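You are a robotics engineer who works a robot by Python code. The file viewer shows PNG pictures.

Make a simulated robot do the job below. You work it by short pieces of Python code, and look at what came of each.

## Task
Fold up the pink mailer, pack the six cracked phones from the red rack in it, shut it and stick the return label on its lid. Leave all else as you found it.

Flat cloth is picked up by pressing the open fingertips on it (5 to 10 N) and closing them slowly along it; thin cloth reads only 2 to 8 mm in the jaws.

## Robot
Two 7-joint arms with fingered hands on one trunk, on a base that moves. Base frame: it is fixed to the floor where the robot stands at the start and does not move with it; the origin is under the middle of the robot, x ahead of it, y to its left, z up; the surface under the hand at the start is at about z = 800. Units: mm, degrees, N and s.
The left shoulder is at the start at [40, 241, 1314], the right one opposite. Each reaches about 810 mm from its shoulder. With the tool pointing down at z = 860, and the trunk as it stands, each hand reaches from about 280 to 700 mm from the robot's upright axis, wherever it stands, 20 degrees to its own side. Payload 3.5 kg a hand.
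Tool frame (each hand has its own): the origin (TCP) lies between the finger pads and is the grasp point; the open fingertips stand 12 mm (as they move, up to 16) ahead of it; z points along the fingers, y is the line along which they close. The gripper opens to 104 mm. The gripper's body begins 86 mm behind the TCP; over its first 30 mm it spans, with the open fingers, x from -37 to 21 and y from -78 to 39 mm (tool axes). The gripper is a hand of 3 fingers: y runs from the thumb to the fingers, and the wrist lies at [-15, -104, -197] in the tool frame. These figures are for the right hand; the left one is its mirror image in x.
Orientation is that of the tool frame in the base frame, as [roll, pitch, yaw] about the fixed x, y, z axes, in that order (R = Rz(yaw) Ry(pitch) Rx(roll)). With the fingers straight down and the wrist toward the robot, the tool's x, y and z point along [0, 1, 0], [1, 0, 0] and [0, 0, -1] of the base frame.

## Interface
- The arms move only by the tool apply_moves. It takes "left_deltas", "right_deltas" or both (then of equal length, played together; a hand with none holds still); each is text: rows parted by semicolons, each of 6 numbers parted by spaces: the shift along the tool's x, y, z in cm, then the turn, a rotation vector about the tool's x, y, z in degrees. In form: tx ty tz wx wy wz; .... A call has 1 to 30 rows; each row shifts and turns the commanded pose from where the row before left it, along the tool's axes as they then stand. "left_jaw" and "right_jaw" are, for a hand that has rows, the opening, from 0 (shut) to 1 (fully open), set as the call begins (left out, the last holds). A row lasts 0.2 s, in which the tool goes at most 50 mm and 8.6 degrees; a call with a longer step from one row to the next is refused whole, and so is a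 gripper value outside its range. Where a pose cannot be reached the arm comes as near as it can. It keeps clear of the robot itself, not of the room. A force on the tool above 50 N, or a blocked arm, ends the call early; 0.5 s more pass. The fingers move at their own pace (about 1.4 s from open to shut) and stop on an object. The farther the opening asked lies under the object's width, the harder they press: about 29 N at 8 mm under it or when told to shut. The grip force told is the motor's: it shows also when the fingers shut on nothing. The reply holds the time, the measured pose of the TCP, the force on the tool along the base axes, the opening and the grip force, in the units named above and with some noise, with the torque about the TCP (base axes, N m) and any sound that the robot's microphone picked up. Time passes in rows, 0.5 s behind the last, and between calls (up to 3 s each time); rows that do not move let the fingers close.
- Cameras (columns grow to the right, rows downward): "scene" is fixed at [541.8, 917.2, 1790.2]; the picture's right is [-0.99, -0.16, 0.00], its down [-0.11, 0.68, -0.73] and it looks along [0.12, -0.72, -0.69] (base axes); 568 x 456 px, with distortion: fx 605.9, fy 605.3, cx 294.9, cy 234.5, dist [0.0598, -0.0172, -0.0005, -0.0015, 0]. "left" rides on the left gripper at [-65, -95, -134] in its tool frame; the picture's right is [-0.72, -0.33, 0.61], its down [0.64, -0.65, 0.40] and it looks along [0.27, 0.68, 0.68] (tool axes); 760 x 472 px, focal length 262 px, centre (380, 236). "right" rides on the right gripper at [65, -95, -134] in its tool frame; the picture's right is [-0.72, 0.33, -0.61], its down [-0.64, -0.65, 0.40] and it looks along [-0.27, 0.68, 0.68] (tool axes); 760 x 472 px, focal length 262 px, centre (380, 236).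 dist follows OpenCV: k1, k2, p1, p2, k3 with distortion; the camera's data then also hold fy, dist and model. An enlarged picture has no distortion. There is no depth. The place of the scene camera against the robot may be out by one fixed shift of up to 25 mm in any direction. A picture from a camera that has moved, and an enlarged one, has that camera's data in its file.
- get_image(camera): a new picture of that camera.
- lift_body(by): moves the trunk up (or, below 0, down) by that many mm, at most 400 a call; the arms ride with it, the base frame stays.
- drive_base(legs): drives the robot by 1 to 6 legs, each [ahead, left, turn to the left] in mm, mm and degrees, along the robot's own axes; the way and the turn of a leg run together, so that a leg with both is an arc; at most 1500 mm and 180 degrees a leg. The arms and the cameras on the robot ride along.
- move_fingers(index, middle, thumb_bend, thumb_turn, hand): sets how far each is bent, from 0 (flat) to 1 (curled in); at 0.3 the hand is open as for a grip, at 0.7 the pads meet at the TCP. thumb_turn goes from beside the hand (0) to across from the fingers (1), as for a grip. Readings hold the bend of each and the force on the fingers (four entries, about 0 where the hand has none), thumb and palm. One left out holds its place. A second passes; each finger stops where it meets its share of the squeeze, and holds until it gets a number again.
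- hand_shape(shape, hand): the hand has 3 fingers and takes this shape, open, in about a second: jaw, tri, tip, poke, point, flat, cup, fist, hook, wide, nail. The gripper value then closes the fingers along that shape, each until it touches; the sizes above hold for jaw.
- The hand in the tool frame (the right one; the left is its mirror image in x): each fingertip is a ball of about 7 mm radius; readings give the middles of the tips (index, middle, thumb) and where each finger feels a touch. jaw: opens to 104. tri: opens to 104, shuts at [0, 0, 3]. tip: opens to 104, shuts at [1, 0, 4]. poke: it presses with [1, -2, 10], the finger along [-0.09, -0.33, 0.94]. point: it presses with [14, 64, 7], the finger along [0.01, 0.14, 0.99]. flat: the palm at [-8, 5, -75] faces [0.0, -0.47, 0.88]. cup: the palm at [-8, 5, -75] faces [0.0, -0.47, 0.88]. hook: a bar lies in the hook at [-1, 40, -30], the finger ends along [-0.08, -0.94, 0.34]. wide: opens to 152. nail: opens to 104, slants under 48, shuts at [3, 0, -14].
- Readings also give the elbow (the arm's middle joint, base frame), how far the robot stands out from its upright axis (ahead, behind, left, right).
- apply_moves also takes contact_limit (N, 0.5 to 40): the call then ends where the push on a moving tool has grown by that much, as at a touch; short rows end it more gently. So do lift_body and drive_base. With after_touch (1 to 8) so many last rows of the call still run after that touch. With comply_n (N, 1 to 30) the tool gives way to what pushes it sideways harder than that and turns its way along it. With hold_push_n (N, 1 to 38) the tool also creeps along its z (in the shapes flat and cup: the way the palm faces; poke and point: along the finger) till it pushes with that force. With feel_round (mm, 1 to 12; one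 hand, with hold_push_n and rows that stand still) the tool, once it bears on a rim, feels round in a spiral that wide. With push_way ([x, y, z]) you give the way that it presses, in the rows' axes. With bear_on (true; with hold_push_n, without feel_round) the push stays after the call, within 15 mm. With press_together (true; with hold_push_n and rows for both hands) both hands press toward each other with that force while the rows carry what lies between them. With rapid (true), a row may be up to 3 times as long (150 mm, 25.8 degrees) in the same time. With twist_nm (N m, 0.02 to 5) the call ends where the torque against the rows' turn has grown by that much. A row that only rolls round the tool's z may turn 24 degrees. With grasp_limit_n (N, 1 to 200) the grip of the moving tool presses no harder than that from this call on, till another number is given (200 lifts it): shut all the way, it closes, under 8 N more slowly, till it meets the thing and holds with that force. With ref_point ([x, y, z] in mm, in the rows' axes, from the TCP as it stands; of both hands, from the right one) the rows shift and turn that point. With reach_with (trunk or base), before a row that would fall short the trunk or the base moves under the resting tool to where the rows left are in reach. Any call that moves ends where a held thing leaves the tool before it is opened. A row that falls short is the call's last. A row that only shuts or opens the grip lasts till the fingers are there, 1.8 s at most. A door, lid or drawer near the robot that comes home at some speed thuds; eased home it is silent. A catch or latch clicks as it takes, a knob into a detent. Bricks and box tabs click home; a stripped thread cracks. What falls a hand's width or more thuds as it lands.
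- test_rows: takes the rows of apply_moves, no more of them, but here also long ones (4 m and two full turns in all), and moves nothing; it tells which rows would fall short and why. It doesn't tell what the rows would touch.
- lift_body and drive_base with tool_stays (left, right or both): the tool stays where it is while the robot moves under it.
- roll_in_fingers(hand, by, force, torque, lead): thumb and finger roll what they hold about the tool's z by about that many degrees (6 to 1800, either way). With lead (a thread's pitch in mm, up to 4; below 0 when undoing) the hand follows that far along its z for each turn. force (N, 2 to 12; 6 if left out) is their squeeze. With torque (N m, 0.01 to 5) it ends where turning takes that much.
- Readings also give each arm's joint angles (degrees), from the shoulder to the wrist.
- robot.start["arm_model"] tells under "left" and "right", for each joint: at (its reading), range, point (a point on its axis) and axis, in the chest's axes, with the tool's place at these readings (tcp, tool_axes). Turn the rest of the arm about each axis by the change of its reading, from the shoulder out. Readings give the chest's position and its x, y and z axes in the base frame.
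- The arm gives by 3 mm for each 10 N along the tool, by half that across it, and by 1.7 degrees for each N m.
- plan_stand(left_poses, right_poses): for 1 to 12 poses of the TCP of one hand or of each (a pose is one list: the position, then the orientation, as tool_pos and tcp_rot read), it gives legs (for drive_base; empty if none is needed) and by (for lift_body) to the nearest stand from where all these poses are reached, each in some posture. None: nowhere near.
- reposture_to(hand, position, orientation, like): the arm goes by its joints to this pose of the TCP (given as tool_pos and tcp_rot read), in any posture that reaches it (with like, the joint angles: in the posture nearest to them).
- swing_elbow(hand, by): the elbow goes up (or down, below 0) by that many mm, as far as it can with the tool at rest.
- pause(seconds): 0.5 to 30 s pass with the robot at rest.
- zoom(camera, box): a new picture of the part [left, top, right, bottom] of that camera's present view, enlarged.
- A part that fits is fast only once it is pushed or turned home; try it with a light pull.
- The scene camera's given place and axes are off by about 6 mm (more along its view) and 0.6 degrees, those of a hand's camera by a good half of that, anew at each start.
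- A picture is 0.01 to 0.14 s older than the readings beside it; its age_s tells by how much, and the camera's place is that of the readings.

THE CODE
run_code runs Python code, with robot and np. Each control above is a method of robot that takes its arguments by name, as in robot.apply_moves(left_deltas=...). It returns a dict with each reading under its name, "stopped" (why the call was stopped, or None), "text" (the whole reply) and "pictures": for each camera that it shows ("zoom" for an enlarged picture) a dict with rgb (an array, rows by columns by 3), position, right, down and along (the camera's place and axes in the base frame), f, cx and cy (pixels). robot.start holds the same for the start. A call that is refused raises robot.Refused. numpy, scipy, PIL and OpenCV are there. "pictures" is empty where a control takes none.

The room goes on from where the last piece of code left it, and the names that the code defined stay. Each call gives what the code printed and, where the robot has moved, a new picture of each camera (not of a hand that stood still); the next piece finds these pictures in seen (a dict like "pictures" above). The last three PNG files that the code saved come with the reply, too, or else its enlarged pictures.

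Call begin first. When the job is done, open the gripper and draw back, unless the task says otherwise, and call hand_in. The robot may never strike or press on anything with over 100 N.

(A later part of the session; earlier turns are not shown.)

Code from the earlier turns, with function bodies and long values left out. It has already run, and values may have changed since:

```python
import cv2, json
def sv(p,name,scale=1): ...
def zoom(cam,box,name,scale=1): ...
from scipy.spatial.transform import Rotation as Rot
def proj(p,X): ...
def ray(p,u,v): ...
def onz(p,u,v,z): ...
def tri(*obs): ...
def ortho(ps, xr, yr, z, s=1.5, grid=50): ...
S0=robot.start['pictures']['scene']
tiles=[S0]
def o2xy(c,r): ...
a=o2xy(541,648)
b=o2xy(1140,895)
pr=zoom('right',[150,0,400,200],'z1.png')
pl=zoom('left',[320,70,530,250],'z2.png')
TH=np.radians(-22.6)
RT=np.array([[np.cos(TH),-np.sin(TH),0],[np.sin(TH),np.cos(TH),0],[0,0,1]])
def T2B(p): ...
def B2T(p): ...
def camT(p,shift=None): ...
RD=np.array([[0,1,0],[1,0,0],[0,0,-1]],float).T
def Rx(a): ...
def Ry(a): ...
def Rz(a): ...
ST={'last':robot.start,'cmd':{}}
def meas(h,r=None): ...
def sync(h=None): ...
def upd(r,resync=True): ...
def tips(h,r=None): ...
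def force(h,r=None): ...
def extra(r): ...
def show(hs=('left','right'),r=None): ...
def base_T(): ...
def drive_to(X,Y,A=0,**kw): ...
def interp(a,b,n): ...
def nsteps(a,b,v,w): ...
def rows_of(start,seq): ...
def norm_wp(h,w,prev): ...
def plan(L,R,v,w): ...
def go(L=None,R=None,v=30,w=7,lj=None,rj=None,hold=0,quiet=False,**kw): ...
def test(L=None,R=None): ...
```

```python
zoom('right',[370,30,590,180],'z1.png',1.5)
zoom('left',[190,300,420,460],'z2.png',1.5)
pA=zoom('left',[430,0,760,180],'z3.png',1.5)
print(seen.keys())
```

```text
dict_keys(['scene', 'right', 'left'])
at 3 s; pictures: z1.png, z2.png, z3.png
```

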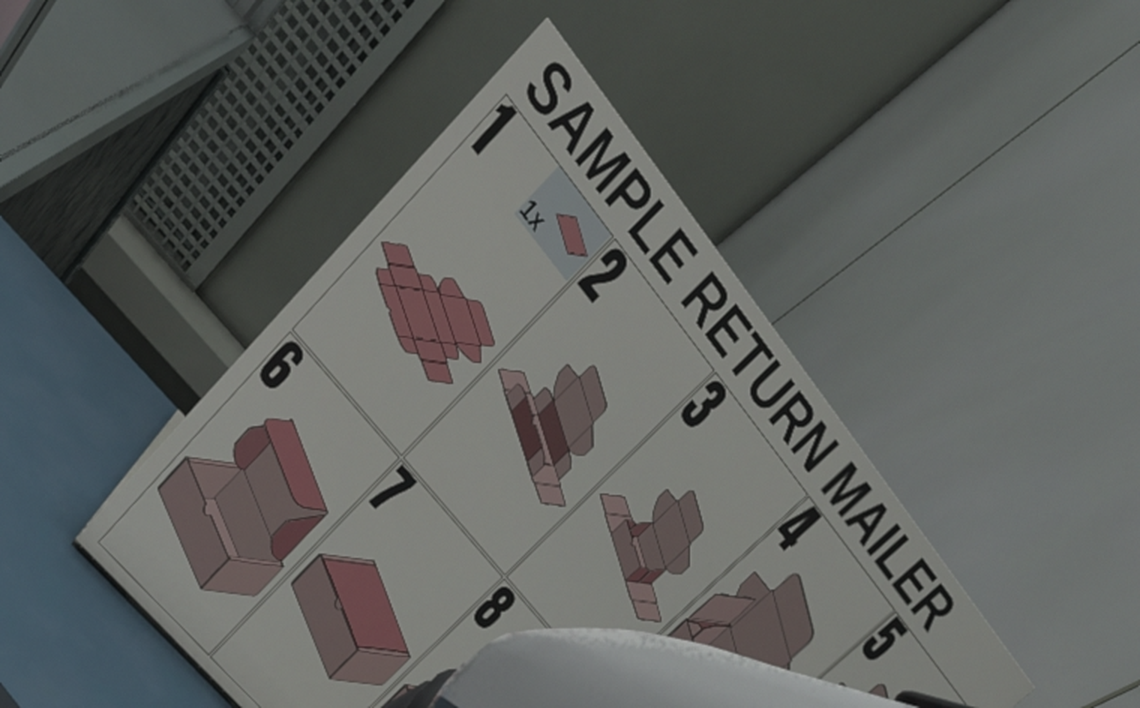

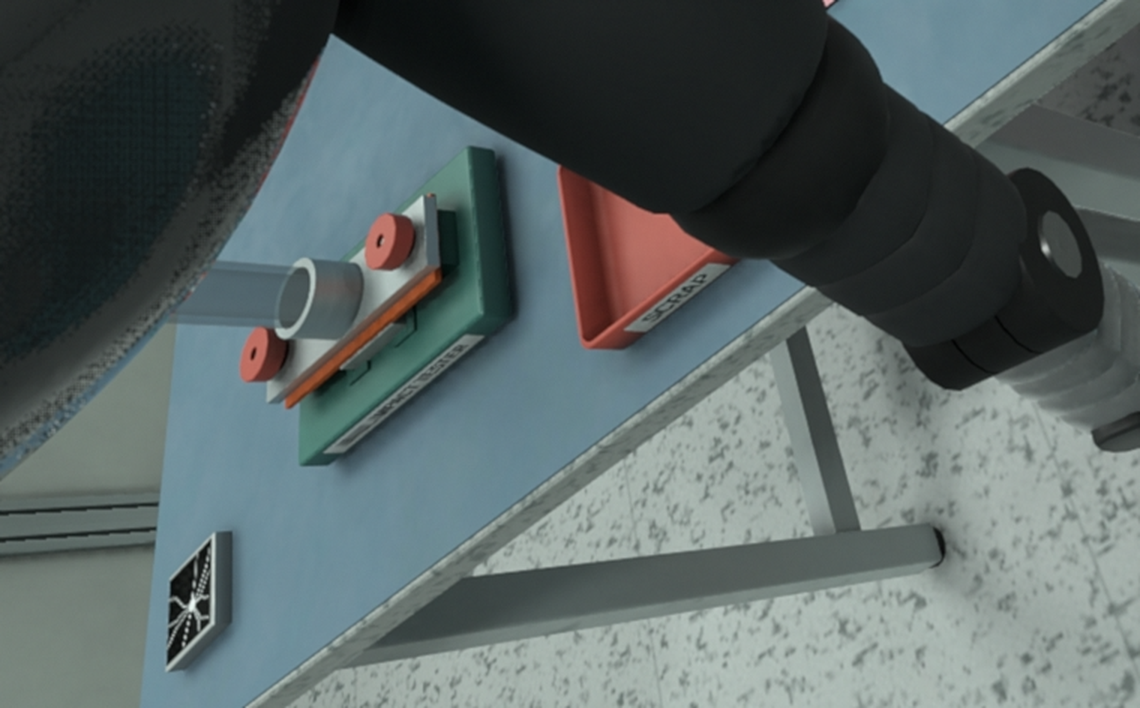

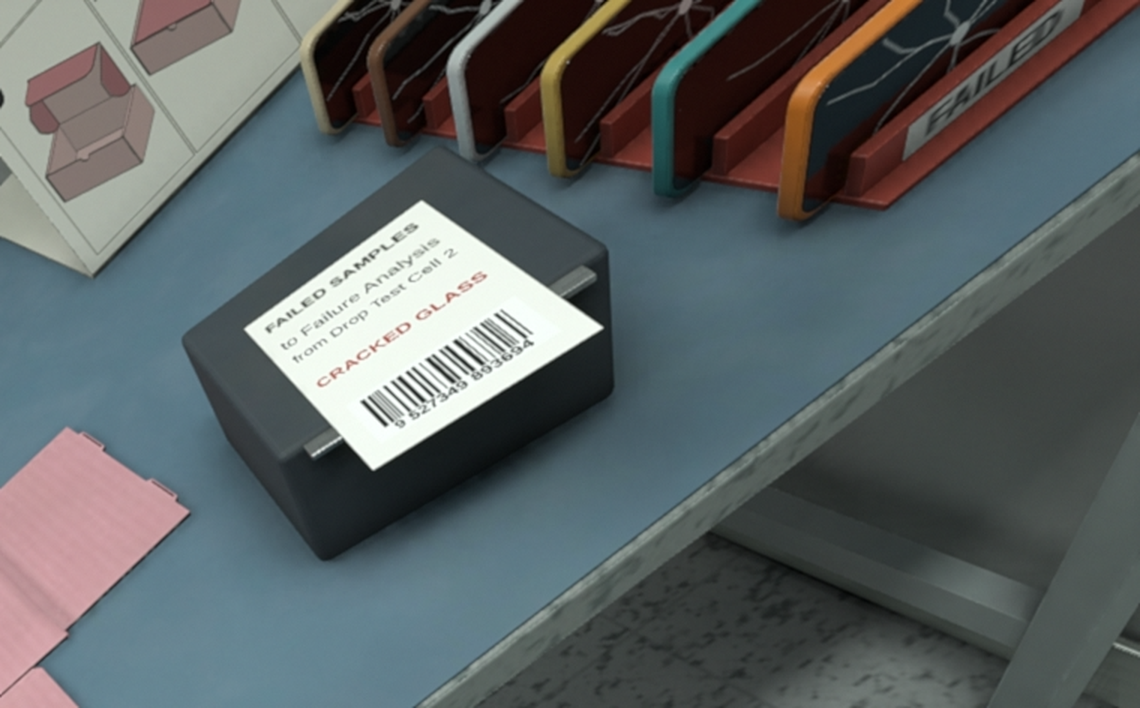

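```python
FK={}
for b in np.arange(0,1.01,0.1):
    r=robot.move_fingers(index=float(b),middle=float(b),thumb_bend=0.0,hand='right'); FK[('f',round(b,1))]=r['right_fingertips']; print(round(b,1),r['right_bend'],r['right_fingertips'])
robot.move_fingers(index=0.0,middle=0.0,hand='right')
for b in np.arange(0,1.01,0.1):
    r=robot.move_fingers(thumb_bend=float(b),hand='right'); FK[('t',round(b,1))]=r['right_fingertips']; print(round(b,1),r['right_bend'],r['right_fingertips'][2])
for tt in (0.5,0.0):
  for b in (0,0.3,0.7,1.0):
    r=robot.move_fingers(thumb_bend=float(b),thumb_turn=tt,hand='right'); print(tt,b,r['right_bend'],r['right_fingertips'][2])
r=upd(robot.hand_shape(shape='jaw',hand='right')); print(r['text'])
```

```text
0.0 [0.14, 0.02, 0.07, 1.0] [[10.5, 79.8, -8.5], [-10.9, 104.3, -17.2], [-1.1, -78.5, -8.0]]
0.1 [0.11, 0.1, 0.1, 1.0] [[8.9, 82.3, -10.8], [-10.6, 93.6, -7.0], [-1.1, -78.5, -8.0]]
0.2 [0.2, 0.2, 0.0, 1.0] [[8.9, 72.4, -4.1], [-10.5, 76.0, 0.8], [-1.1, -78.5, -8.0]]
0.3 [0.3, 0.3, 0.0, 1.0] [[6.4, 59.3, 3.1], [-11.0, 59.9, 4.1], [-1.1, -78.5, -8.0]]
0.4 [0.4, 0.39, 0.0, 1.0] [[5.9, 46.9, 3.8], [-11.4, 46.7, 4.1], [-1.1, -78.5, -8.0]]
0.5 [0.5, 0.5, 0.0, 0.98] [[7.0, 32.9, 4.3], [-11.3, 32.7, 3.5], [-1.1, -78.5, -8.0]]
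0.6 [0.6, 0.6, 0.01, 1.0] [[6.2, 19.7, 4.3], [-11.3, 20.1, 4.2], [-1.1, -78.5, -8.0]]
0.7 [0.69, 0.7, 0.0, 1.0] [[6.0, 7.3, 3.2], [-11.0, 6.5, 4.1], [-1.1, -78.5, -8.0]]
0.8 [0.79, 0.8, 0.0, 1.0] [[5.8, -9.9, -10.8], [-9.3, -9.9, -16.2], [-1.1, -78.5, -8.0]]
0.9 [0.88, 0.9, 0.0, 1.0] [[4.0, -17.5, -33.2], [-10.6, -14.5, -39.5], [-1.1, -78.5, -8.0]]
1.0 [0.98, 1.0, 0.0, 1.0] [[5.0, -8.3, -55.7], [-10.1, -6.3, -56.3], [-1.1, -78.5, -8.0]]
0.0 [0.29, 0.23, 0.0, 1.0] [-1.1, -78.5, -8.0]
0.1 [0.07, 0.08, 0.12, 0.97] [-1.3, -74.5, -4.7]
0.2 [0.0, 0.0, 0.29, 0.98] [-0.3, -67.2, -0.3]
0.3 [0.0, 0.0, 0.31, 1.0] [0.1, -59.9, 1.5]
0.4 [0.0, 0.0, 0.32, 1.0] [2.5, -52.0, 3.2]
0.5 [0.0, 0.0, 0.32, 1.0] [3.1, -47.6, 3.6]
0.6 [0.0, 0.0, 0.32, 1.0] [4.2, -36.3, 5.9]
0.7 [0.0, 0.0, 0.33, 1.0] [5.3, -20.7, 7.1]
0.8 [0.0, 0.0, 0.78, 0.86] [7.4, -6.9, 4.1]
0.9 [0.0, 0.0, 1.0, 0.82] [5.9, 22.7, -15.5]
1.0 [0.0, 0.0, 1.0, 0.81] [6.4, 26.3, -15.1]
0.5 0 [0.0, 0.0, 0.24, 0.41] [73.1, -56.7, -23.9]
0.5 0.3 [0.0, 0.0, 0.3, 0.5] [71.9, -56.0, -21.4]
0.5 0.7 [0.0, 0.0, 0.32, 0.5] [63.9, -19.3, -10.4]
0.5 1.0 [0.0, 0.0, 1.0, 0.26] [35.1, 35.3, -34.6]
0.0 0 [0.0, 0.0, 0.09, 0.01] [108.1, -42.4, -87.0]
0.0 0.3 [0.0, 0.0, 0.29, 0.01] [107.1, -28.5, -79.8]
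0.0 0.7 [0.0, 0.0, 0.77, 0.1] [92.4, 14.1, -60.2]
0.0 1.0 [0.0, 0.0, 1.0, 0.13] [40.4, 42.6, -50.4]
clock: 39.7
left_tool_pos: [466.3, 145.5, 1047.9]
left_tcp_rot: [-180.0, -0.1, 67.8]
left_force: [0.4, 0.4, 0.4]
left_torque: [0.0, -0.02, 0.01]
left_gripper_width: 103.7
left_gripper_force: 0.0
left_shape: jaw
left_bend: [0.3, 0.3, 0.3, 0.97]
left_finger forces: [0.0, 0.0, 0.0, 0.1, 0.0, 0.0]
left_fingertips: [[-5.5, 57.5, 2.4], [10.8, 59.0, 5.1], [0.4, -58.7, 1.7]]
left_joint angles: [19.0, -0.3, -28.0, 132.8, -10.9, -113.6, 21.9]
left_elbow: [281.2, 350.6, 1028.6]
right_tool_pos: [378.2, -143.8, 1010.8]
right_tcp_rot: [180.0, -0.1, 67.8]
right_force: [0.6, 0.2, 0.1]
right_torque: [-0.01, 0.02, 0.04]
right_gripper_width: 96.3
right_gripper_force: 0.0
right_shape: jaw
right_bend: [0.31, 0.3, 0.34, 0.95]
right_finger forces: [0.0, 0.0, 0.0, 0.0, 0.0, 0.0]
right_fingertips: [[6.2, 58.8, 3.3], [-10.3, 60.0, 4.1], [3.9, -54.6, 2.9]]
right_joint angles: [13.1, 5.9, -9.8, 129.1, 0.8, -101.4, 11.5]
right_elbow: [67.6, -91.5, 1023.2]
trunk travel left (down, up): [-409.0, 345.0]
robot x, y, heading: [59.3, 199.0, -22.5]
stands out: [503.0, 240.0, 301.0, 320.0]
chest position: [77.9, 192.0, 1314.5]
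chest axes: [[0.9235, -0.3794, -0.0569], [0.38, 0.925, 0.0], [0.0527, -0.0216, 0.9984]]
at 40 s; pictures: scene, right
```

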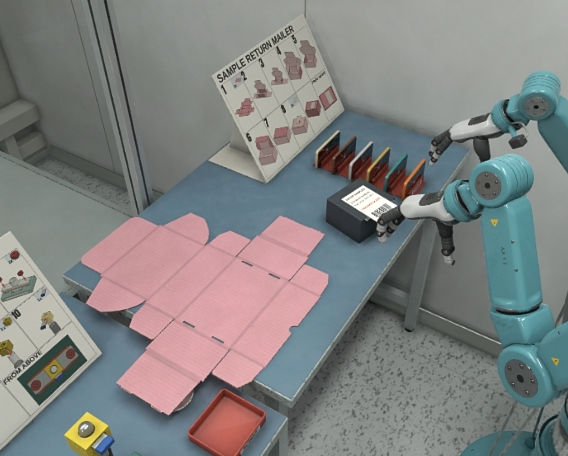

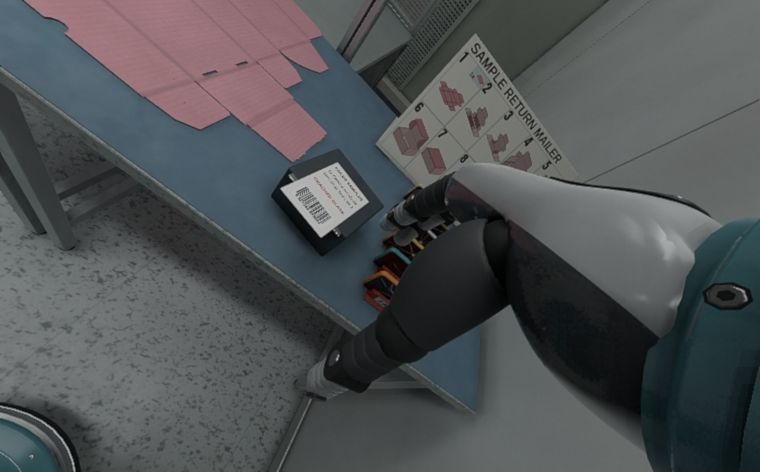

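```python
drive_to(130,330,0)
go(R=([530,230,900],RD),rj=0.0,hold=3)
print(tips('right'))
r=go(R=[530,230,835],v=20)
r=go(R=[530,230,790],v=2,contact_limit=3)
print(tips('right')); print(r['text'])
```

```text
base [132.48 332.01   0.1 ] None []
R p [530.5 230.  901.4] z [-0.  0. -1.] y [1.   0.01 0.  ] F [ 0.4  0.2 -0.1] w 42.9 gf 0.1 ff [0.0, 0.1, 0.0, 0.0, 0.1, 0.0]
  stop: None ['left_mean force: [0.12, -0.22, 0.3]', 'right_mean force: [-0.2, 0.14, -0.41]', "right joints allow a turn about the tool's z of: [40.0, -240.0]"]
[[553.6  235.98 896.71]
 [558.79 219.5  897.18]
 [501.34 229.7  898.6 ]]
R p [531.  230.3 832.7] z [-0.  0. -1.] y [ 1.    0.01 -0.  ] F [ 0.8 -0.1  0.3] w 0.1 gf 0.6 ff [0.0, 0.0, 0.0, 0.0, 0.0, 0.0]
  stop: None ["right joints allow a turn about the tool's z of: [30.0, -230.0]"]
R p [531.4 229.3 812.5] z [-0.  0. -1.] y [1.   0.01 0.  ] F [-0.3  0.4  0.4] w 0.1 gf 29.3 ff [0.0, 0.0, 0.0, 0.0, 0.0, 0.0]
  stop: stopped in row 14 (right hand): the force on the tool changed by as much as was asked; the commanded pose now lies on the row's line, as far along as the tool got ["right joints allow a turn about the tool's z of: [30.0, -220.0]", "stopped in row 14 (right hand): the force on the tool changed by as much as was asked; the commanded pose now lies on the row's line, as far along as the tool got"]
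[[533.24 236.03 807.91]
 [532.23 220.32 809.68]
 [529.78 228.61 811.4 ]]
clock: 49.2
left_tool_pos: [653.0, 204.9, 1050.5]
left_tcp_rot: [180.0, 0.1, 67.8]
left_force: [-0.4, -0.5, 0.3]
left_torque: [0.0, 0.04, 0.0]
left_gripper_width: 103.7
left_gripper_force: 0.1
left_shape: jaw
left_bend: [0.3, 0.3, 0.3, 0.97]
left_finger forces: [0.0, 0.0, 0.0, 0.0, 0.0, 0.0]
left_fingertips: [[-5.5, 57.5, 2.4], [10.8, 59.0, 5.1], [0.4, -58.7, 1.7]]
left_joint angles: [19.0, -0.3, -28.0, 132.8, -10.9, -113.5, 21.9]
left_elbow: [468.8, 406.5, 1031.5]
right_tool_pos: [578.7, 7.5, 812.5]
right_tcp_rot: [180.0, -0.1, 67.7]
right_force: [-0.1, 0.5, 0.4]
right_torque: [-0.01, -0.01, 0.03]
right_gripper_width: 0.1
right_gripper_force: 29.3
right_shape: jaw
right_bend: [0.71, 0.72, 0.73, 1.0]
right_finger forces: [0.0, 0.0, 0.0, 0.0, 0.0, 0.0]
right_fingertips: [[6.7, 1.9, 4.6], [-9.0, 0.8, 2.8], [-0.7, -1.6, 1.1]]
right_joint angles: [5.8, 13.0, -38.0, 100.1, -12.8, -65.8, 43.6]
right_elbow: [205.8, -40.8, 1016.8]
right joints allow a turn about the tool's z of: [30.0, -220.0]
trunk travel left (down, up): [-409.0, 345.0]
robot x, y, heading: [250.3, 255.8, -22.5]
stands out: [472.0, 240.0, 301.0, 358.0]
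chest position: [264.5, 247.3, 1315.3]
chest axes: [[0.9242, -0.3777, -0.0568], [0.3783, 0.9257, 0.0], [0.0525, -0.0215, 0.9984]]
stopped in row 14 (right hand): the force on the tool changed by as much as was asked; the commanded pose now lies on the row's line, as far along as the tool got
at 49 s; pictures: scene, right, left
```

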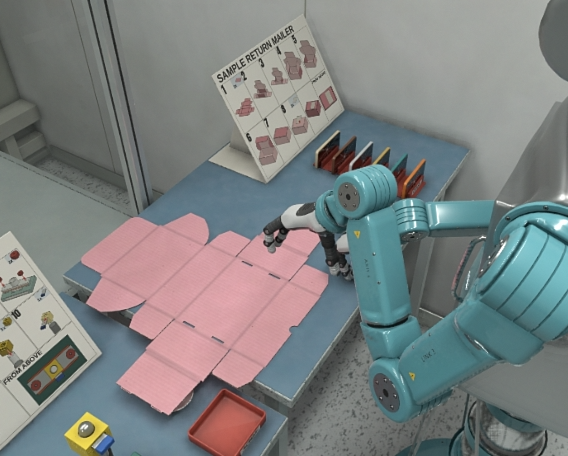

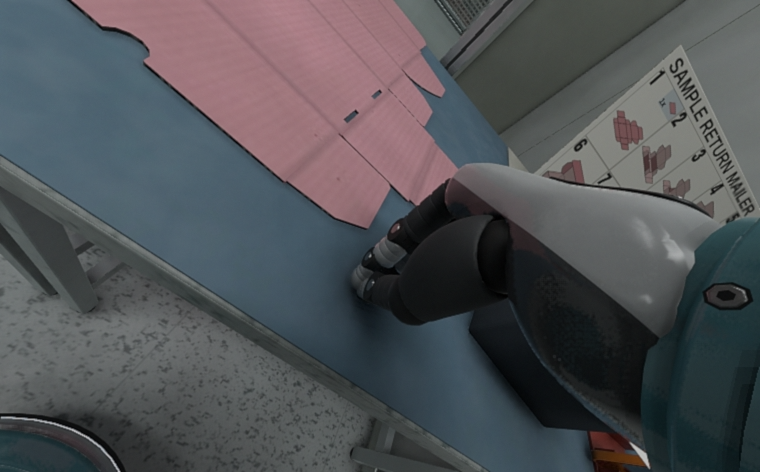

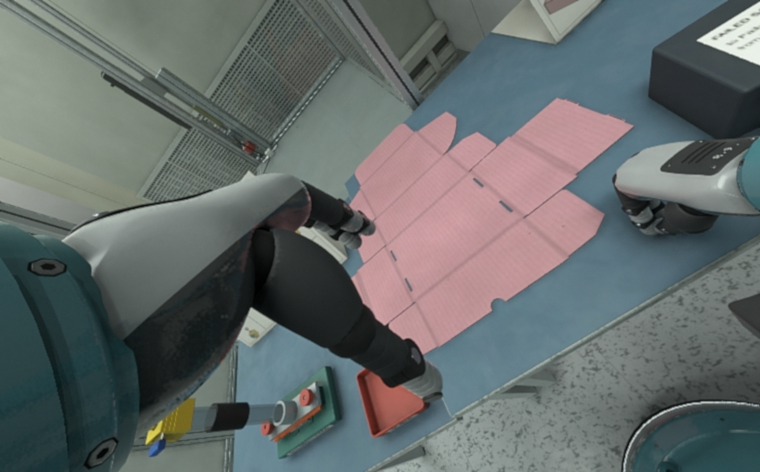

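```python
for z in (811.5,810.5):
    go(R=[531,230,z],v=1,hold=3,quiet=True); print(z,tips('right')[:,2],force('right'),ST['last']['right_finger forces'])
go(R=[531,230,900],v=20,quiet=True)
tilesT=[camT(t) for t in tiles]
TPL=ortho(tilesT,(530,1130),(100,720),802,2,0)
sv(ortho(tilesT,(530,1130),(100,720),802,2,50),'z1.png')
```

```text
811.5 [806.52 808.29 810.  ] [ 0.84 -0.19  1.3 ] [0.0, 0.0, 0.0, 0.1, 0.0, 0.0]
810.5 [806.43 808.17 809.89] [0.02 0.22 3.6 ] [0.0, 0.2, 0.1, 0.1, 0.0, 0.0]
at 53 s; pictures: scene, right, z1.png
```

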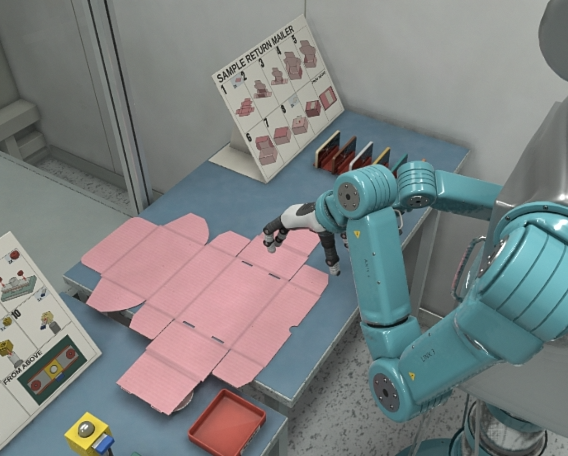

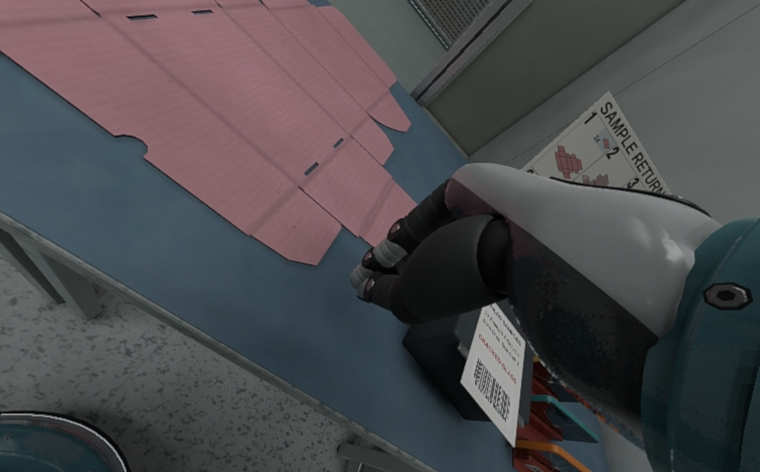

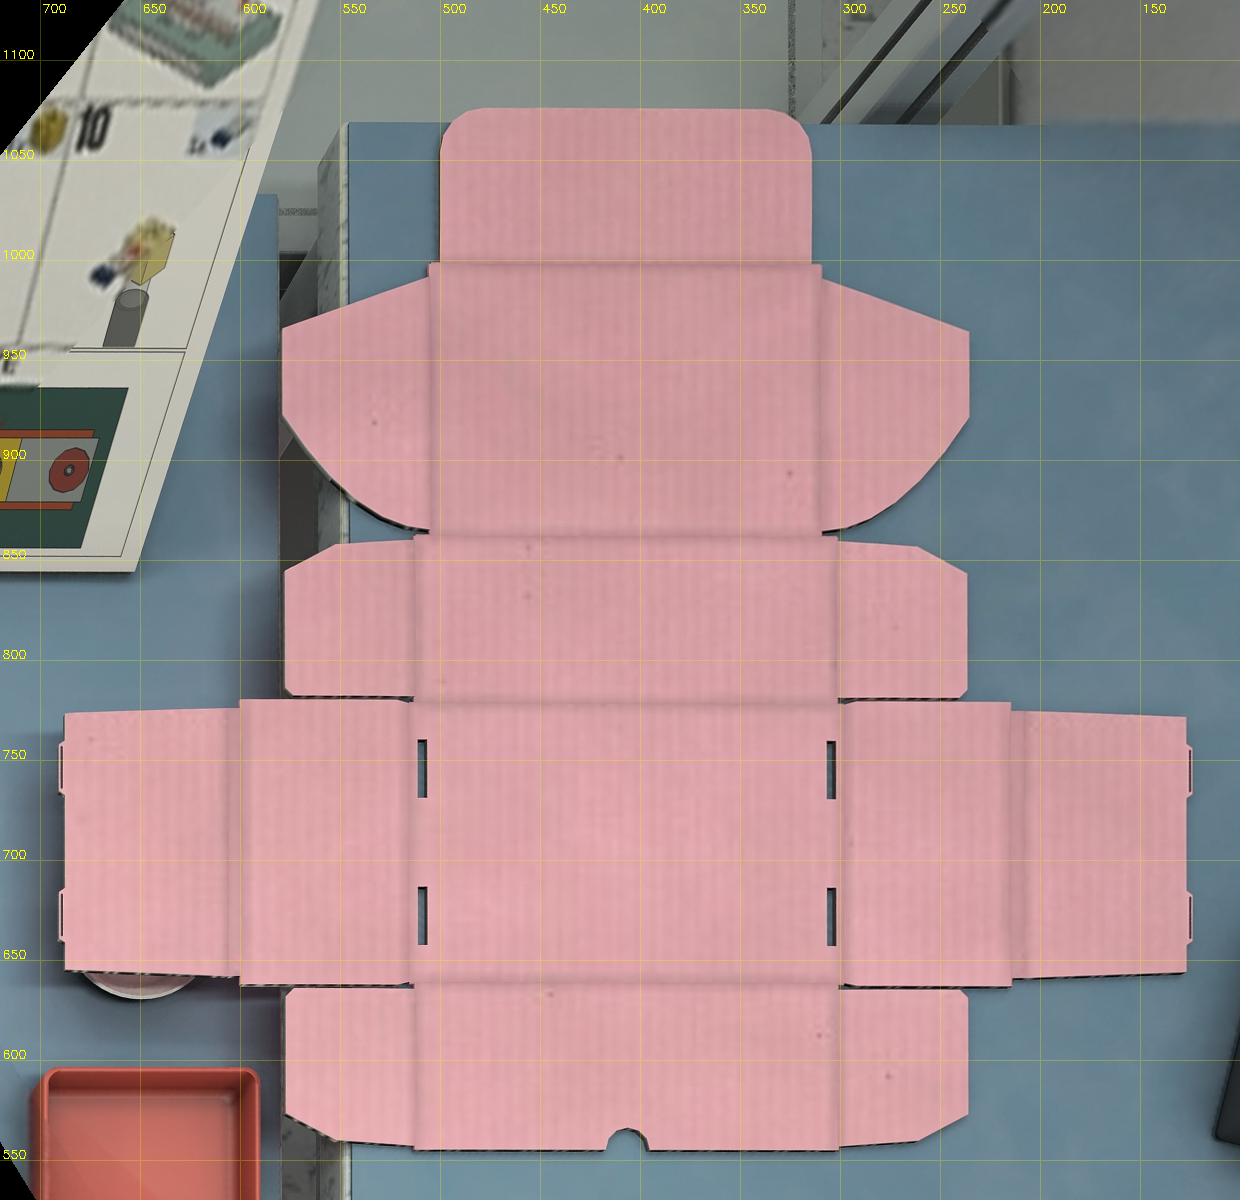

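```python
def snap(cam,box=None):
    if box is None: p=robot.get_image(camera=cam)['pictures'][cam]
    else: p=robot.zoom(camera=cam,box=[float(b) for b in box])['pictures']['zoom']
    return p
CAL={'left':[],'right':[]}
def grab(h):
    r=upd(robot.pause(seconds=0.6),False)
    ims=[]
    for box in ([0,0,380,236],[380,0,760,236],[0,236,380,472],[380,236,760,472],[190,118,570,354]):
        ims.append(camT(snap(h,box)))
    CAL[h].append((meas(h),ims))
go(L=[520,520,1060],quiet=True)
for p,R in [([560,260,930],RD),([600,270,980],Rz(25)@RD),([640,250,940],Rz(50)@RD),([600,300,1000],Ry(15)@RD),([560,300,900],Ry(-25)@RD),([660,280,900],Rz(20)@Rx(20)@RD)]:
    go(R=(p,R),quiet=True); grab('right')
go(R=([520,150,1020],RD),quiet=True)
for p,R in [([560,480,930],RD),([600,480,980],Rz(-25)@RD),([640,470,940],Rz(-45)@RD),([600,440,1000],Ry(15)@RD),([560,440,900],Ry(-25)@RD),([660,450,900],Rz(-20)@Rx(-20)@RD)]:
    go(L=(p,R),quiet=True); grab('left')
go(L=([520,480,1020],RD))
```

```text
L p [ 521.8  480.  1019.7] z [ 0.  0. -1.] y [1. 0. 0.] F [-0.3  0.3  0. ] w 103.7 gf 0.0 ff [0.0, 0.0, 0.0, 0.1, 0.0, 0.0]
  stop: None ["left joints allow a turn about the tool's z of: [250.0, -20.0]"]
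at 83 s; pictures: scene, right, left, 169_zoom.png, 170_zoom.png, 171_zoom.png
```

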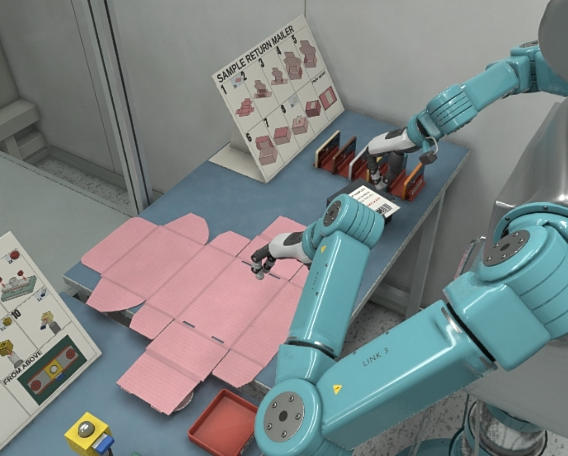

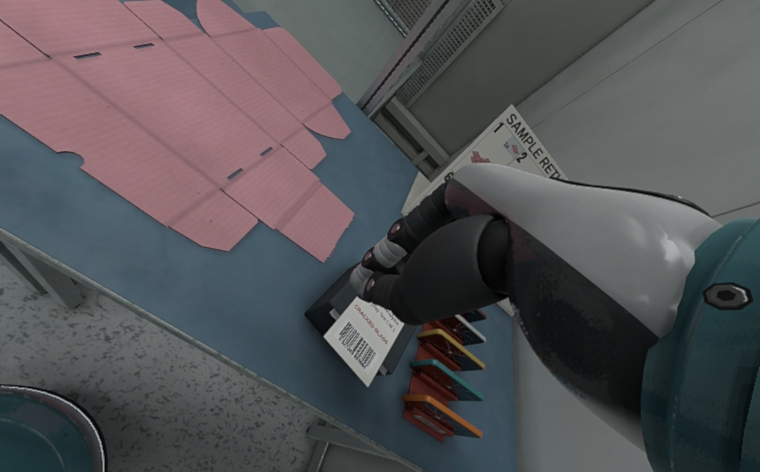

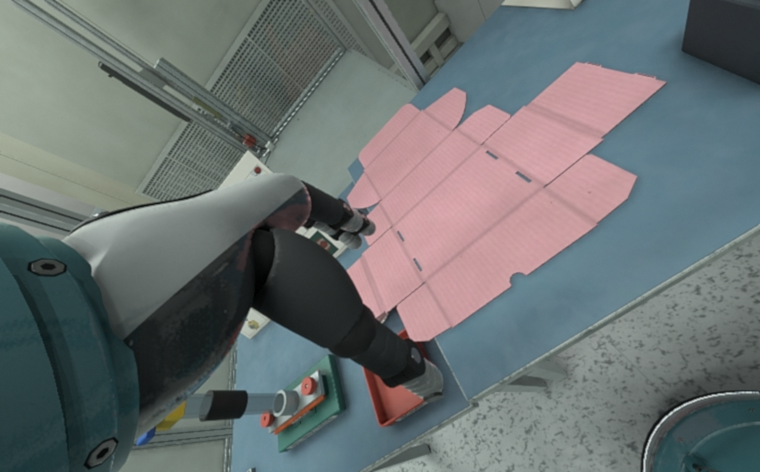

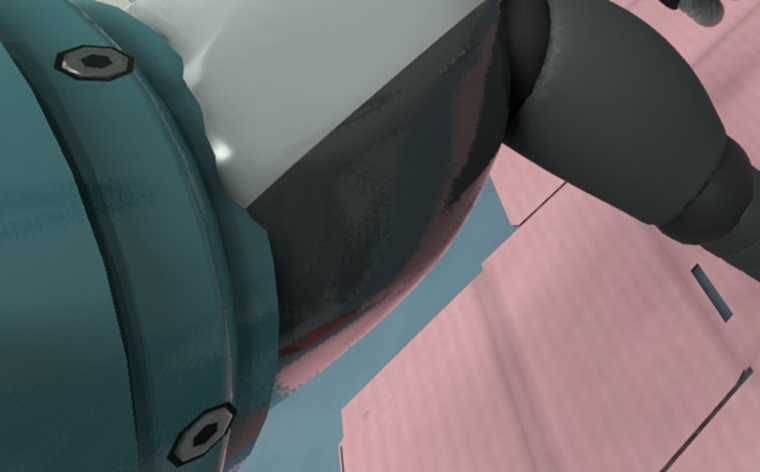

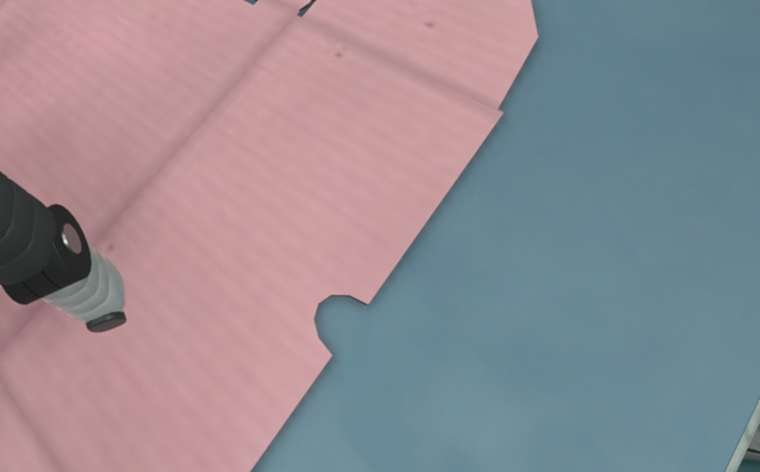

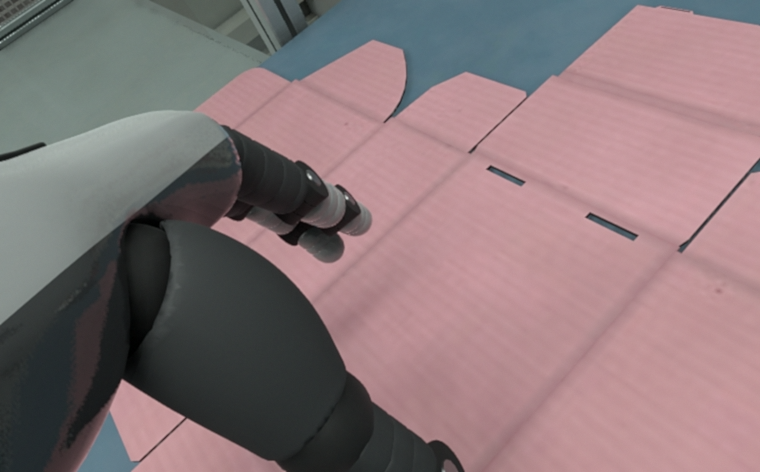

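```python
from scipy.optimize import least_squares
FE=[(422,768),(422,916),(831,770),(831,917),(627,1136),(968,1114),(839,1150),(415,1150),(286,1114),(285,571),(967,574),(969,332),(282,329),(1186,717),(1186,972),(65,714),(65,970),(1011,703),(1011,987),(240,700),(821,535),(430,535),(821,265),(430,263),(965,992),(965,695),(839,988),(839,700),(412,986),(412,698)]
def pinkness(im):
    f=im.astype(np.float32); return cv2.GaussianBlur(np.clip((f[...,0]-f[...,1])/(f.sum(-1)+40)*10,0,0.7),(0,0),1.2)
TP=pinkness(TPL)
obs=[]
for h in CAL:
    for vi,(pose,ims) in enumerate(CAL[h]):
        best={}
        for p in ims:
            O=ortho(p,(530,1130),(100,720),802,2,0); P=pinkness(O); valid=(O.sum(-1)>0)
            for fi,(c,r_) in enumerate(FE):
                W=26 if fi>3 else 38; M=70
                t=TP[r_-W:r_+W+1,c-W:c+W+1]
                r0,c0=max(0,r_-W-M),max(0,c-W-M); s=P[r0:r_+W+M+1,c0:c+W+M+1]
                if s.shape[0]<t.shape[0] or s.shape[1]<t.shape[1]: continue
                m=cv2.matchTemplate(s,t,cv2.TM_CCOEFF_NORMED); _,mx,_,loc=cv2.minMaxLoc(m)
                cc,rr=c0+loc[0]+W,r0+loc[1]+W
                if mx<(0.85 if fi>3 else 0.7) or not valid[rr-W:rr+W,cc-W:cc+W].all(): continue
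                X=np.array([1130-rr/2,720-cc/2,802.])
                if fi not in best or best[fi][0]<mx: best[fi]=(mx,X,p)
        for fi,(mx,X,p) in best.items():
            d=X-p['position']; obs.append((h,vi,fi,pose,p['position'],d/np.linalg.norm(d)))
print(len(obs))
FX=np.array([[1130-r_/2,720-c/2,802.] for c,r_ in FE]); SP=B2T(S0['position'])
def corr_ray(x6,pose,o,d):
    R=pose[1]; Rc=R@Rot.from_rotvec(np.radians(x6[3:])).as_matrix()@R.T
    return o+R@x6[:3], Rc@d
def sceneX(x,fx,z=802):
    d=(fx-SP)@Rot.from_rotvec(np.radians(x[15:18])).as_matrix().T; o=SP+x[12:15]
    return o+d*((z-o[2])/d[...,2])[...,None]
def res(x):
    out=[]; F=sceneX(x,FX)
    for h,vi,fi,pose,o,d in obs:
        o2,d2=corr_ray(x[:6] if h=='left' else x[6:12],pose,o,d); v=F[fi]-o2
        out+=list(np.cross(v,d2)/np.linalg.norm(v)*400)
    out+=list(x[[0,1,2,6,7,8]]/3)+list(x[[3,4,5,9,10,11]]/0.4)+list(x[12:15]/15)+list(x[15:18]/0.6)
    return np.array(out)
sol=least_squares(res,np.zeros(18),loss='cauchy',f_scale=1.0); XC=sol.x; print(XC.reshape(3,6))
e=np.linalg.norm(res(XC)[:3*len(obs)].reshape(-1,3),axis=1); print(np.percentile(e,[25,50,75,90]))
for h in CAL:
    print(h,[ (sum(1 for o in obs if o[0]==h and o[1]==vi), round(float(np.median([e[i] for i,o in enumerate(obs) if o[0]==h and o[1]==vi] or [0])),2)) for vi in range(6)])
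print(sceneX(XC,FX)[:8], FX[:8])
sv(np.zeros((8,8,3)),'z1.png')
```

```text
269
[[-2.89 -0.47 -0.11  0.15  0.42 -0.26]
 [-6.54  3.36  3.63 -0.08 -0.07 -0.11]
 [-8.08  9.67 -6.82 -0.44 -0.04  0.83]]
[ 0.9   4.3  19.89 33.67]
left [(23, 2.1), (25, 8.12), (22, 15.06), (25, 3.71), (23, 7.37), (22, 13.51)]
right [(18, 8.39), (25, 19.31), (26, 1.35), (24, 1.91), (15, 5.93), (21, 1.59)]
[[745.18 521.   802.  ]
 [671.32 519.96 802.  ]
 [748.1  315.77 802.  ]
 [674.62 314.75 802.  ]
 [563.37 415.66 802.  ]
 [577.39 244.5  802.  ]
 [558.25 309.11 802.  ]
 [554.5  521.83 802.  ]] [[746.  509.  802. ]
 [672.  509.  802. ]
 [745.  304.5 802. ]
 [671.5 304.5 802. ]
 [562.  406.5 802. ]
 [573.  236.  802. ]
 [555.  300.5 802. ]
 [555.  512.5 802. ]]
at 83 s; pictures: z1.png
```

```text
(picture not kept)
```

```python
for h in CAL:
    for vi in range(6):
        L_=[(fi,(o+d*(802-o[2])/d[2]-FX[fi])[:2].round(0).astype(int).tolist()) for hh,v_,fi,pose,o,d in obs if hh==h and v_==vi]
        print(h,vi,CAL[h][vi][0][0].round(0),L_[:14])
a=ortho(CAL['right'][1][1],(530,1130),(100,720),802,1,50); b=ortho(CAL['left'][2][1],(530,1130),(100,720),802,1,50)
sv(np.hstack([a,b]),'z1.png')
```

```text
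left 0 [561. 480. 930.] [(9, [-4, 2]), (12, [30, -8]), (21, [0, 17]), (23, [0, 14]), (2, [4, 10]), (3, [4, 10]), (6, [4, 9]), (10, [29, 6]), (11, [30, 12]), (13, [26, 19]), (17, [8, 10]), (18, [6, 8]), (20, [6, 9]), (22, [20, -2])]
left 1 [600. 481. 979.] [(22, [20, -2]), (2, [4, 10]), (3, [4, 8]), (5, [13, -10]), (6, [4, 8]), (10, [30, 8]), (13, [26, 20]), (14, [-10, 20]), (17, [6, 8]), (18, [-9, -7]), (20, [4, 9]), (24, [-14, -17]), (25, [20, -8]), (26, [4, 8])]
left 2 [639. 471. 939.] [(11, [28, 16]), (2, [5, 10]), (3, [4, 9]), (5, [-15, 2]), (6, [5, 8]), (13, [26, 31]), (14, [-11, 32]), (17, [6, 10]), (18, [-4, -30]), (24, [-2, -32]), (25, [6, 9]), (26, [5, 8]), (9, [29, 5]), (12, [28, -10])]
left 3 [602. 439. 999.] [(9, [32, -6]), (12, [20, 30]), (21, [-18, 34]), (23, [14, 30]), (2, [4, 11]), (3, [4, 10]), (10, [6, 12]), (11, [32, 22]), (13, [26, 18]), (14, [7, -10]), (17, [7, 11]), (18, [-16, 8]), (20, [5, 11]), (24, [-4, -34])]
left 4 [559. 442. 899.] [(2, [4, 10]), (3, [4, 10]), (10, [35, 12]), (11, [34, 11]), (13, [12, 5]), (17, [26, 15]), (18, [-10, -7]), (20, [8, 2]), (22, [17, -10]), (24, [-3, -34]), (25, [8, 9]), (9, [-2, 12]), (15, [-32, -32]), (16, [-21, -17])]
left 5 [661. 450. 898.] [(11, [34, 22]), (22, [14, -4]), (23, [10, 32]), (2, [6, 10]), (10, [-22, -7]), (13, [26, -7]), (14, [-12, 19]), (17, [24, -4]), (18, [6, 7]), (24, [-8, -10]), (25, [34, -8]), (0, [-14, -14]), (9, [-18, -30]), (12, [34, -34])]
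right 0 [559. 260. 927.] [(0, [2, 22]), (2, [4, 17]), (3, [3, 16]), (12, [35, 5]), (21, [3, 26]), (23, [6, 23]), (28, [0, 20]), (10, [24, 4]), (11, [35, 34]), (17, [34, -4]), (22, [15, 0]), (25, [32, -1]), (5, [2, 14]), (6, [2, 14])]
right 1 [599. 271. 980.] [(0, [-5, 19]), (1, [-5, 18]), (7, [-6, 18]), (9, [34, 25]), (12, [30, -14]), (15, [12, 4]), (16, [-32, -34]), (19, [-6, 20]), (21, [-5, 22]), (28, [-6, 17]), (22, [18, -16]), (3, [-2, 16]), (5, [-16, -2]), (6, [-4, 14])]
right 2 [639. 251. 939.] [(0, [-4, 16]), (1, [-6, 16]), (4, [-5, 14]), (7, [-6, 15]), (15, [-7, 20]), (16, [-8, 20]), (19, [29, 23]), (28, [-6, 15]), (12, [34, -24]), (21, [-5, 20]), (23, [-4, 18]), (3, [-2, 13]), (5, [-2, 11]), (6, [-4, 12])]
right 3 [601. 300. 998.] [(0, [-2, 20]), (1, [-2, 20]), (2, [0, 18]), (7, [-3, 18]), (9, [-2, 22]), (12, [35, -18]), (19, [14, 34]), (21, [-2, 22]), (23, [-2, 22]), (28, [-2, 18]), (29, [-2, 20]), (10, [30, 26]), (11, [26, 28]), (22, [30, 10])]
right 4 [559. 301. 897.] [(9, [-3, 23]), (11, [28, 34]), (12, [35, -22]), (19, [-2, 20]), (20, [0, 10]), (21, [-4, 28]), (22, [-1, -27]), (23, [-4, 22]), (4, [-2, 17]), (5, [0, 15]), (18, [1, 16]), (13, [4, 2]), (14, [-14, 6]), (2, [0, 18])]
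right 5 [660. 280. 899.] [(0, [-2, 21]), (1, [-3, 20]), (7, [-6, 18]), (9, [0, 27]), (12, [2, 28]), (19, [32, 22]), (21, [0, 24]), (28, [-4, 19]), (3, [0, 14]), (4, [-4, 16]), (6, [-2, 13]), (18, [-20, 14]), (24, [-13, -12]), (26, [0, 13])]
at 83 s; pictures: z1.png
```

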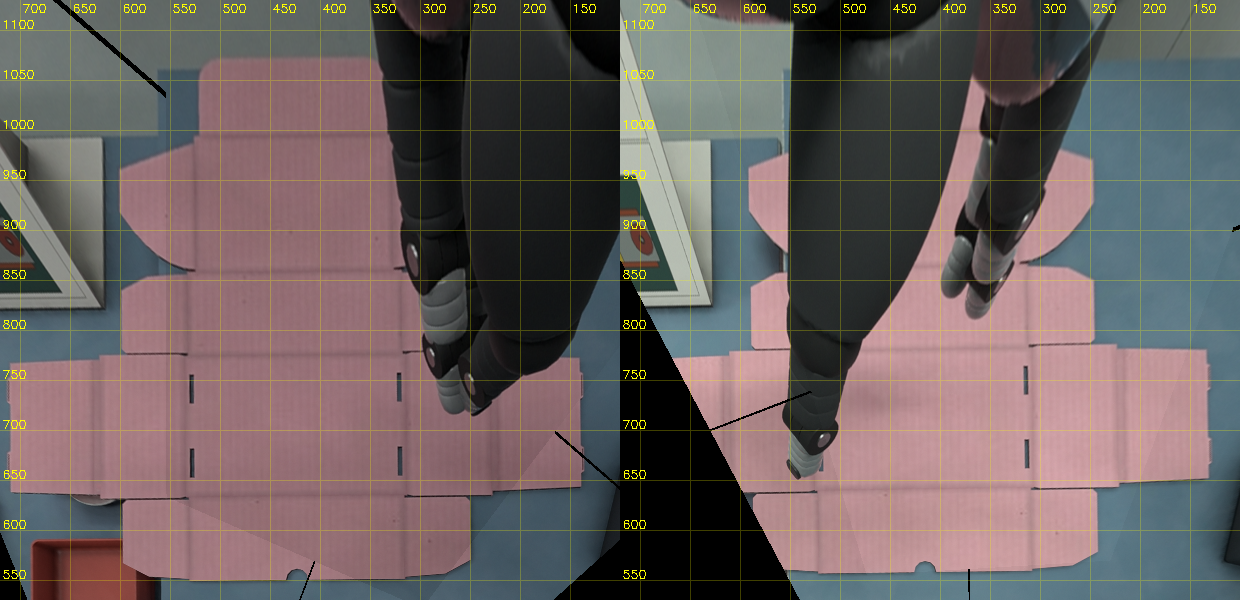

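```python
def fixcam(p,cam,pose=None):
    q=dict(p)
    if cam=='scene':
        Rc=Rot.from_rotvec(np.radians(XC[15:18])).as_matrix(); q['position']=p['position']+XC[12:15]
    else:
        x6=XC[:6] if cam=='left' else XC[6:12]; R=(pose or meas(cam))[1]
        Rc=R@Rot.from_rotvec(np.radians(x6[3:])).as_matrix()@R.T; q['position']=p['position']+R@x6[:3]
    for k in ('right','down','along'): q[k]=Rc@p[k]
    return q
XC=np.zeros(18); XC[13]=12; XC[12]=0
prior={('left'):np.array([4,10]),('right'):np.array([-2,18])}
def match(first):
    global obs
    obs=[]
    for h in CAL:
        for vi,(pose,ims) in enumerate(CAL[h]):
            best={}
            for p in ims:
                pc=p if first else fixcam(p,h,pose)
                O=ortho(pc,(530,1130),(100,720),802,2,0); P=pinkness(O); valid=(O.sum(-1)>0)
                for fi,(c,r_) in enumerate(FE):
                    W=22 if fi>3 else 36; M=16 if first else 8
                    t=TP[r_-W:r_+W+1,c-W:c+W+1]
                    g=(FX[fi,:2]+prior[h]) if first else sceneX(XC,FX[fi])[:2]
                    rg,cg=int(round((1130-g[0])*2)),int(round((720-g[1])*2))
                    r0,c0=rg-W-M,cg-W-M
                    if r0<0 or c0<0: continue
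                    s=P[r0:rg+W+M+1,c0:cg+W+M+1]
                    if s.shape[0]<2*(W+M)+1 or s.shape[1]<2*(W+M)+1 or not valid[r0:rg+W+M+1,c0:cg+W+M+1].all(): continue
                    m=cv2.matchTemplate(s,t,cv2.TM_CCOEFF_NORMED); _,mx,_,loc=cv2.minMaxLoc(m)
                    if min(loc)==0 or max(loc)==2*M or mx<(0.9 if fi>3 else 0.75): continue
                    X=np.array([1130-(r0+loc[1]+W)/2,720-(c0+loc[0]+W)/2,802.])
                    if fi not in best or best[fi][0]<mx: best[fi]=(mx,X,p,pc)
            for fi,(mx,X,p,pc) in best.items():
                u,v=proj(pc,X); o,d=ray(p,u,v); obs.append((h,vi,fi,pose,o,d))
for first in (True,False,False):
    match(first); sol=least_squares(res,XC,loss='soft_l1',f_scale=0.7); XC=sol.x
    e=np.linalg.norm(res(XC)[:3*len(obs)].reshape(-1,3),axis=1); print(len(obs),np.percentile(e,[25,50,75,90])); print(XC.reshape(3,6))
for h in CAL:
    print(h,[ (sum(1 for o in obs if o[0]==h and o[1]==vi), round(float(np.median([e[i] for i,o in enumerate(obs) if o[0]==h and o[1]==vi] or [0])),2)) for vi in range(6)])
print(sceneX(XC,FX).round(1)[:,:2].tolist())
sv(ortho([fixcam(t,'scene') for t in tilesT],(530,1130),(100,720),802,2,50),'z1.png')
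```

```text
190 [0.43 0.72 1.08 1.52]
[[-2.58 -0.91  0.77  0.03  0.44 -0.12]
 [-4.67  2.59  3.78 -0.26 -0.38 -0.  ]
 [-6.48  9.89 -7.32 -0.42 -0.05  0.71]]
199 [0.41 0.72 1.05 1.45]
[[-2.81 -0.65  0.8   0.07  0.45 -0.11]
 [-4.52  2.36  4.11 -0.29 -0.43 -0.  ]
 [-5.47  9.91 -8.1  -0.44 -0.03  0.68]]
202 [0.44 0.72 1.1  1.46]
[[-2.62 -0.62  0.71  0.08  0.42 -0.13]
 [-4.74  2.45  4.33 -0.3  -0.42 -0.04]
 [-5.92  9.49 -8.53 -0.45 -0.04  0.72]]
left [(18, 0.53), (21, 0.43), (19, 0.63), (20, 0.46), (16, 0.79), (16, 1.03)]
right [(11, 1.4), (18, 0.53), (15, 1.07), (22, 1.12), (13, 0.61), (13, 0.59)]
[[745.2, 520.4], [671.5, 519.5], [747.7, 315.5], [674.4, 314.6], [563.5, 415.6], [577.2, 244.6], [558.2, 309.2], [554.9, 521.6], [571.8, 586.3], [842.1, 590.1], [846.8, 248.4], [967.7, 248.8], [962.6, 593.1], [777.3, 137.4], [649.9, 135.9], [769.0, 699.0], [641.6, 697.5], [782.8, 225.5], [640.9, 223.8], [777.5, 611.8], [864.9, 321.9], [861.4, 517.8], [999.7, 323.5], [996.9, 519.5], [638.1, 246.9], [786.3, 248.7], [639.0, 310.2], [782.7, 311.9], [636.5, 524.1], [780.0, 525.8]]
at 83 s; pictures: z1.png
```

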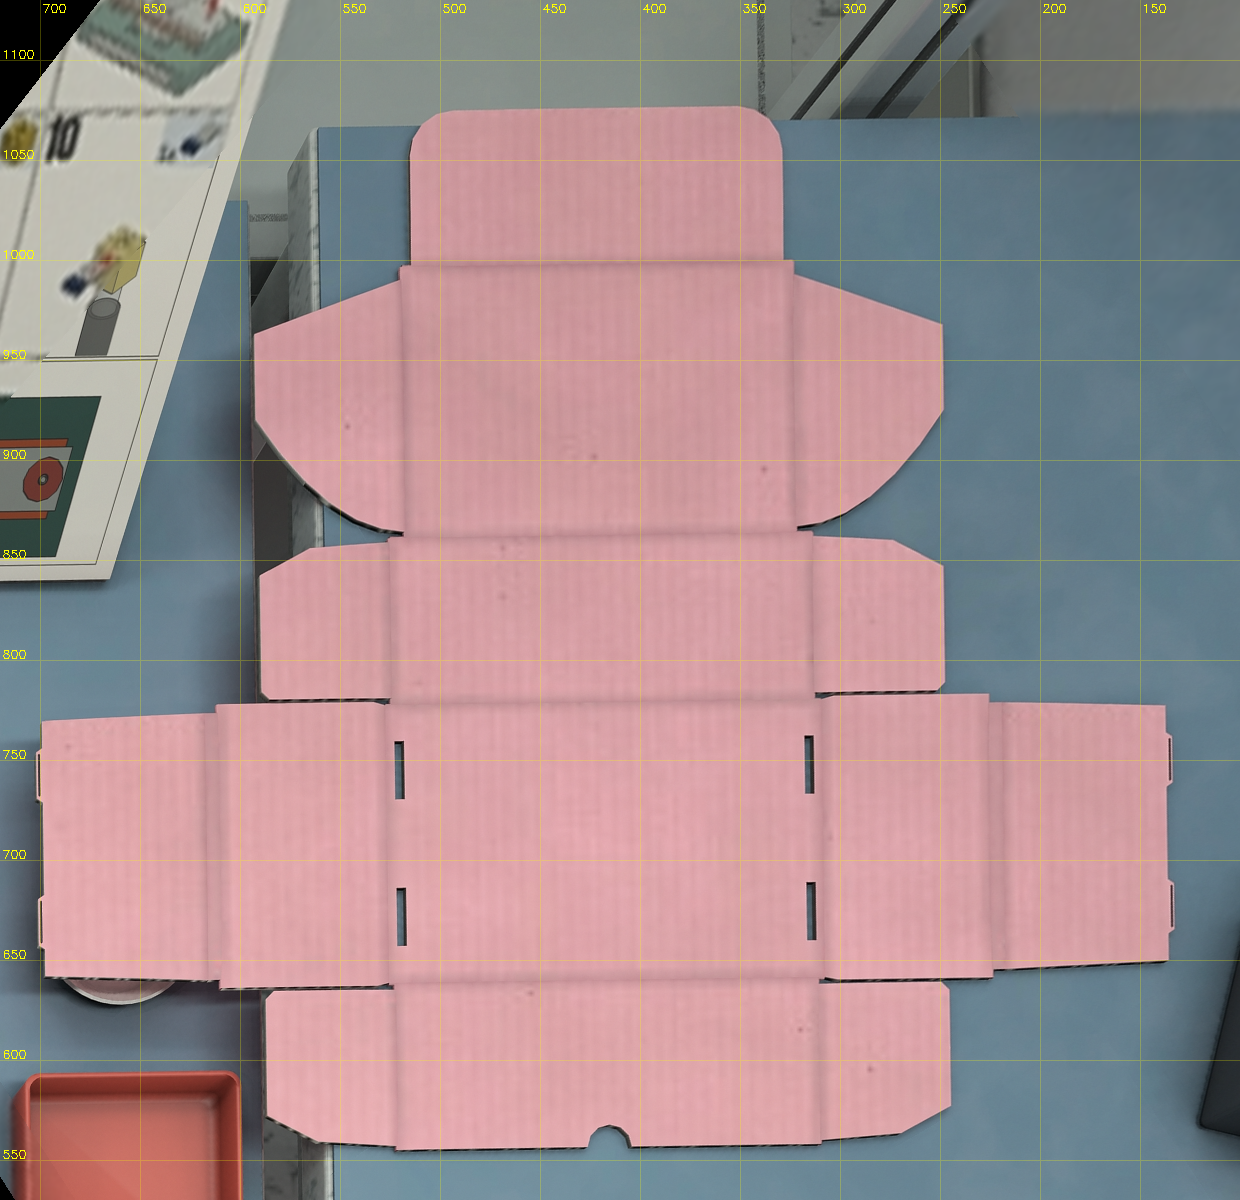

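```python
TH=np.radians(-21.85); RT=np.array([[np.cos(TH),-np.sin(TH),0],[np.sin(TH),np.cos(TH),0],[0,0,1]]); sync()
def pic(cam,box=None):
    return fixcam(camT(snap(cam,box)),cam)
_extra=extra
def extra(r): return [l for l in _extra(r) if 'joints allow' not in l and 'mean force' not in l and not l.startswith('stopped in')]
tilesC=[fixcam(camT(t),'scene') for t in tiles]; S0c=tilesC[0]
print('slots',[ (Rz(-0.75)@v).round(1) for v in sceneX(XC,FX)[:4]])
pL=pic('left'); pRr=pic('right')
pl1=pic('left',[120,300,480,472]); sv(pl1,'z1.png',1.5)
ps1=pic('scene',[0,220,290,456]); sv(ps1,'z2.png',2)
pr1=pic('right',[280,240,520,460]); sv(pr1,'z3.png',1.5)
print(pl1['rgb'].shape,ps1['rgb'].shape,pr1['rgb'].shape)
```

```text
slots [array([751.9, 510.6, 802. ]), array([678.2, 510.7, 802. ]), array([751.8, 305.7, 802. ]), array([678.4, 305.8, 802. ])]
(472, 760, 3) (453, 568, 3) (472, 760, 3)
at 83 s; pictures: z1.png, z2.png, z3.png
```

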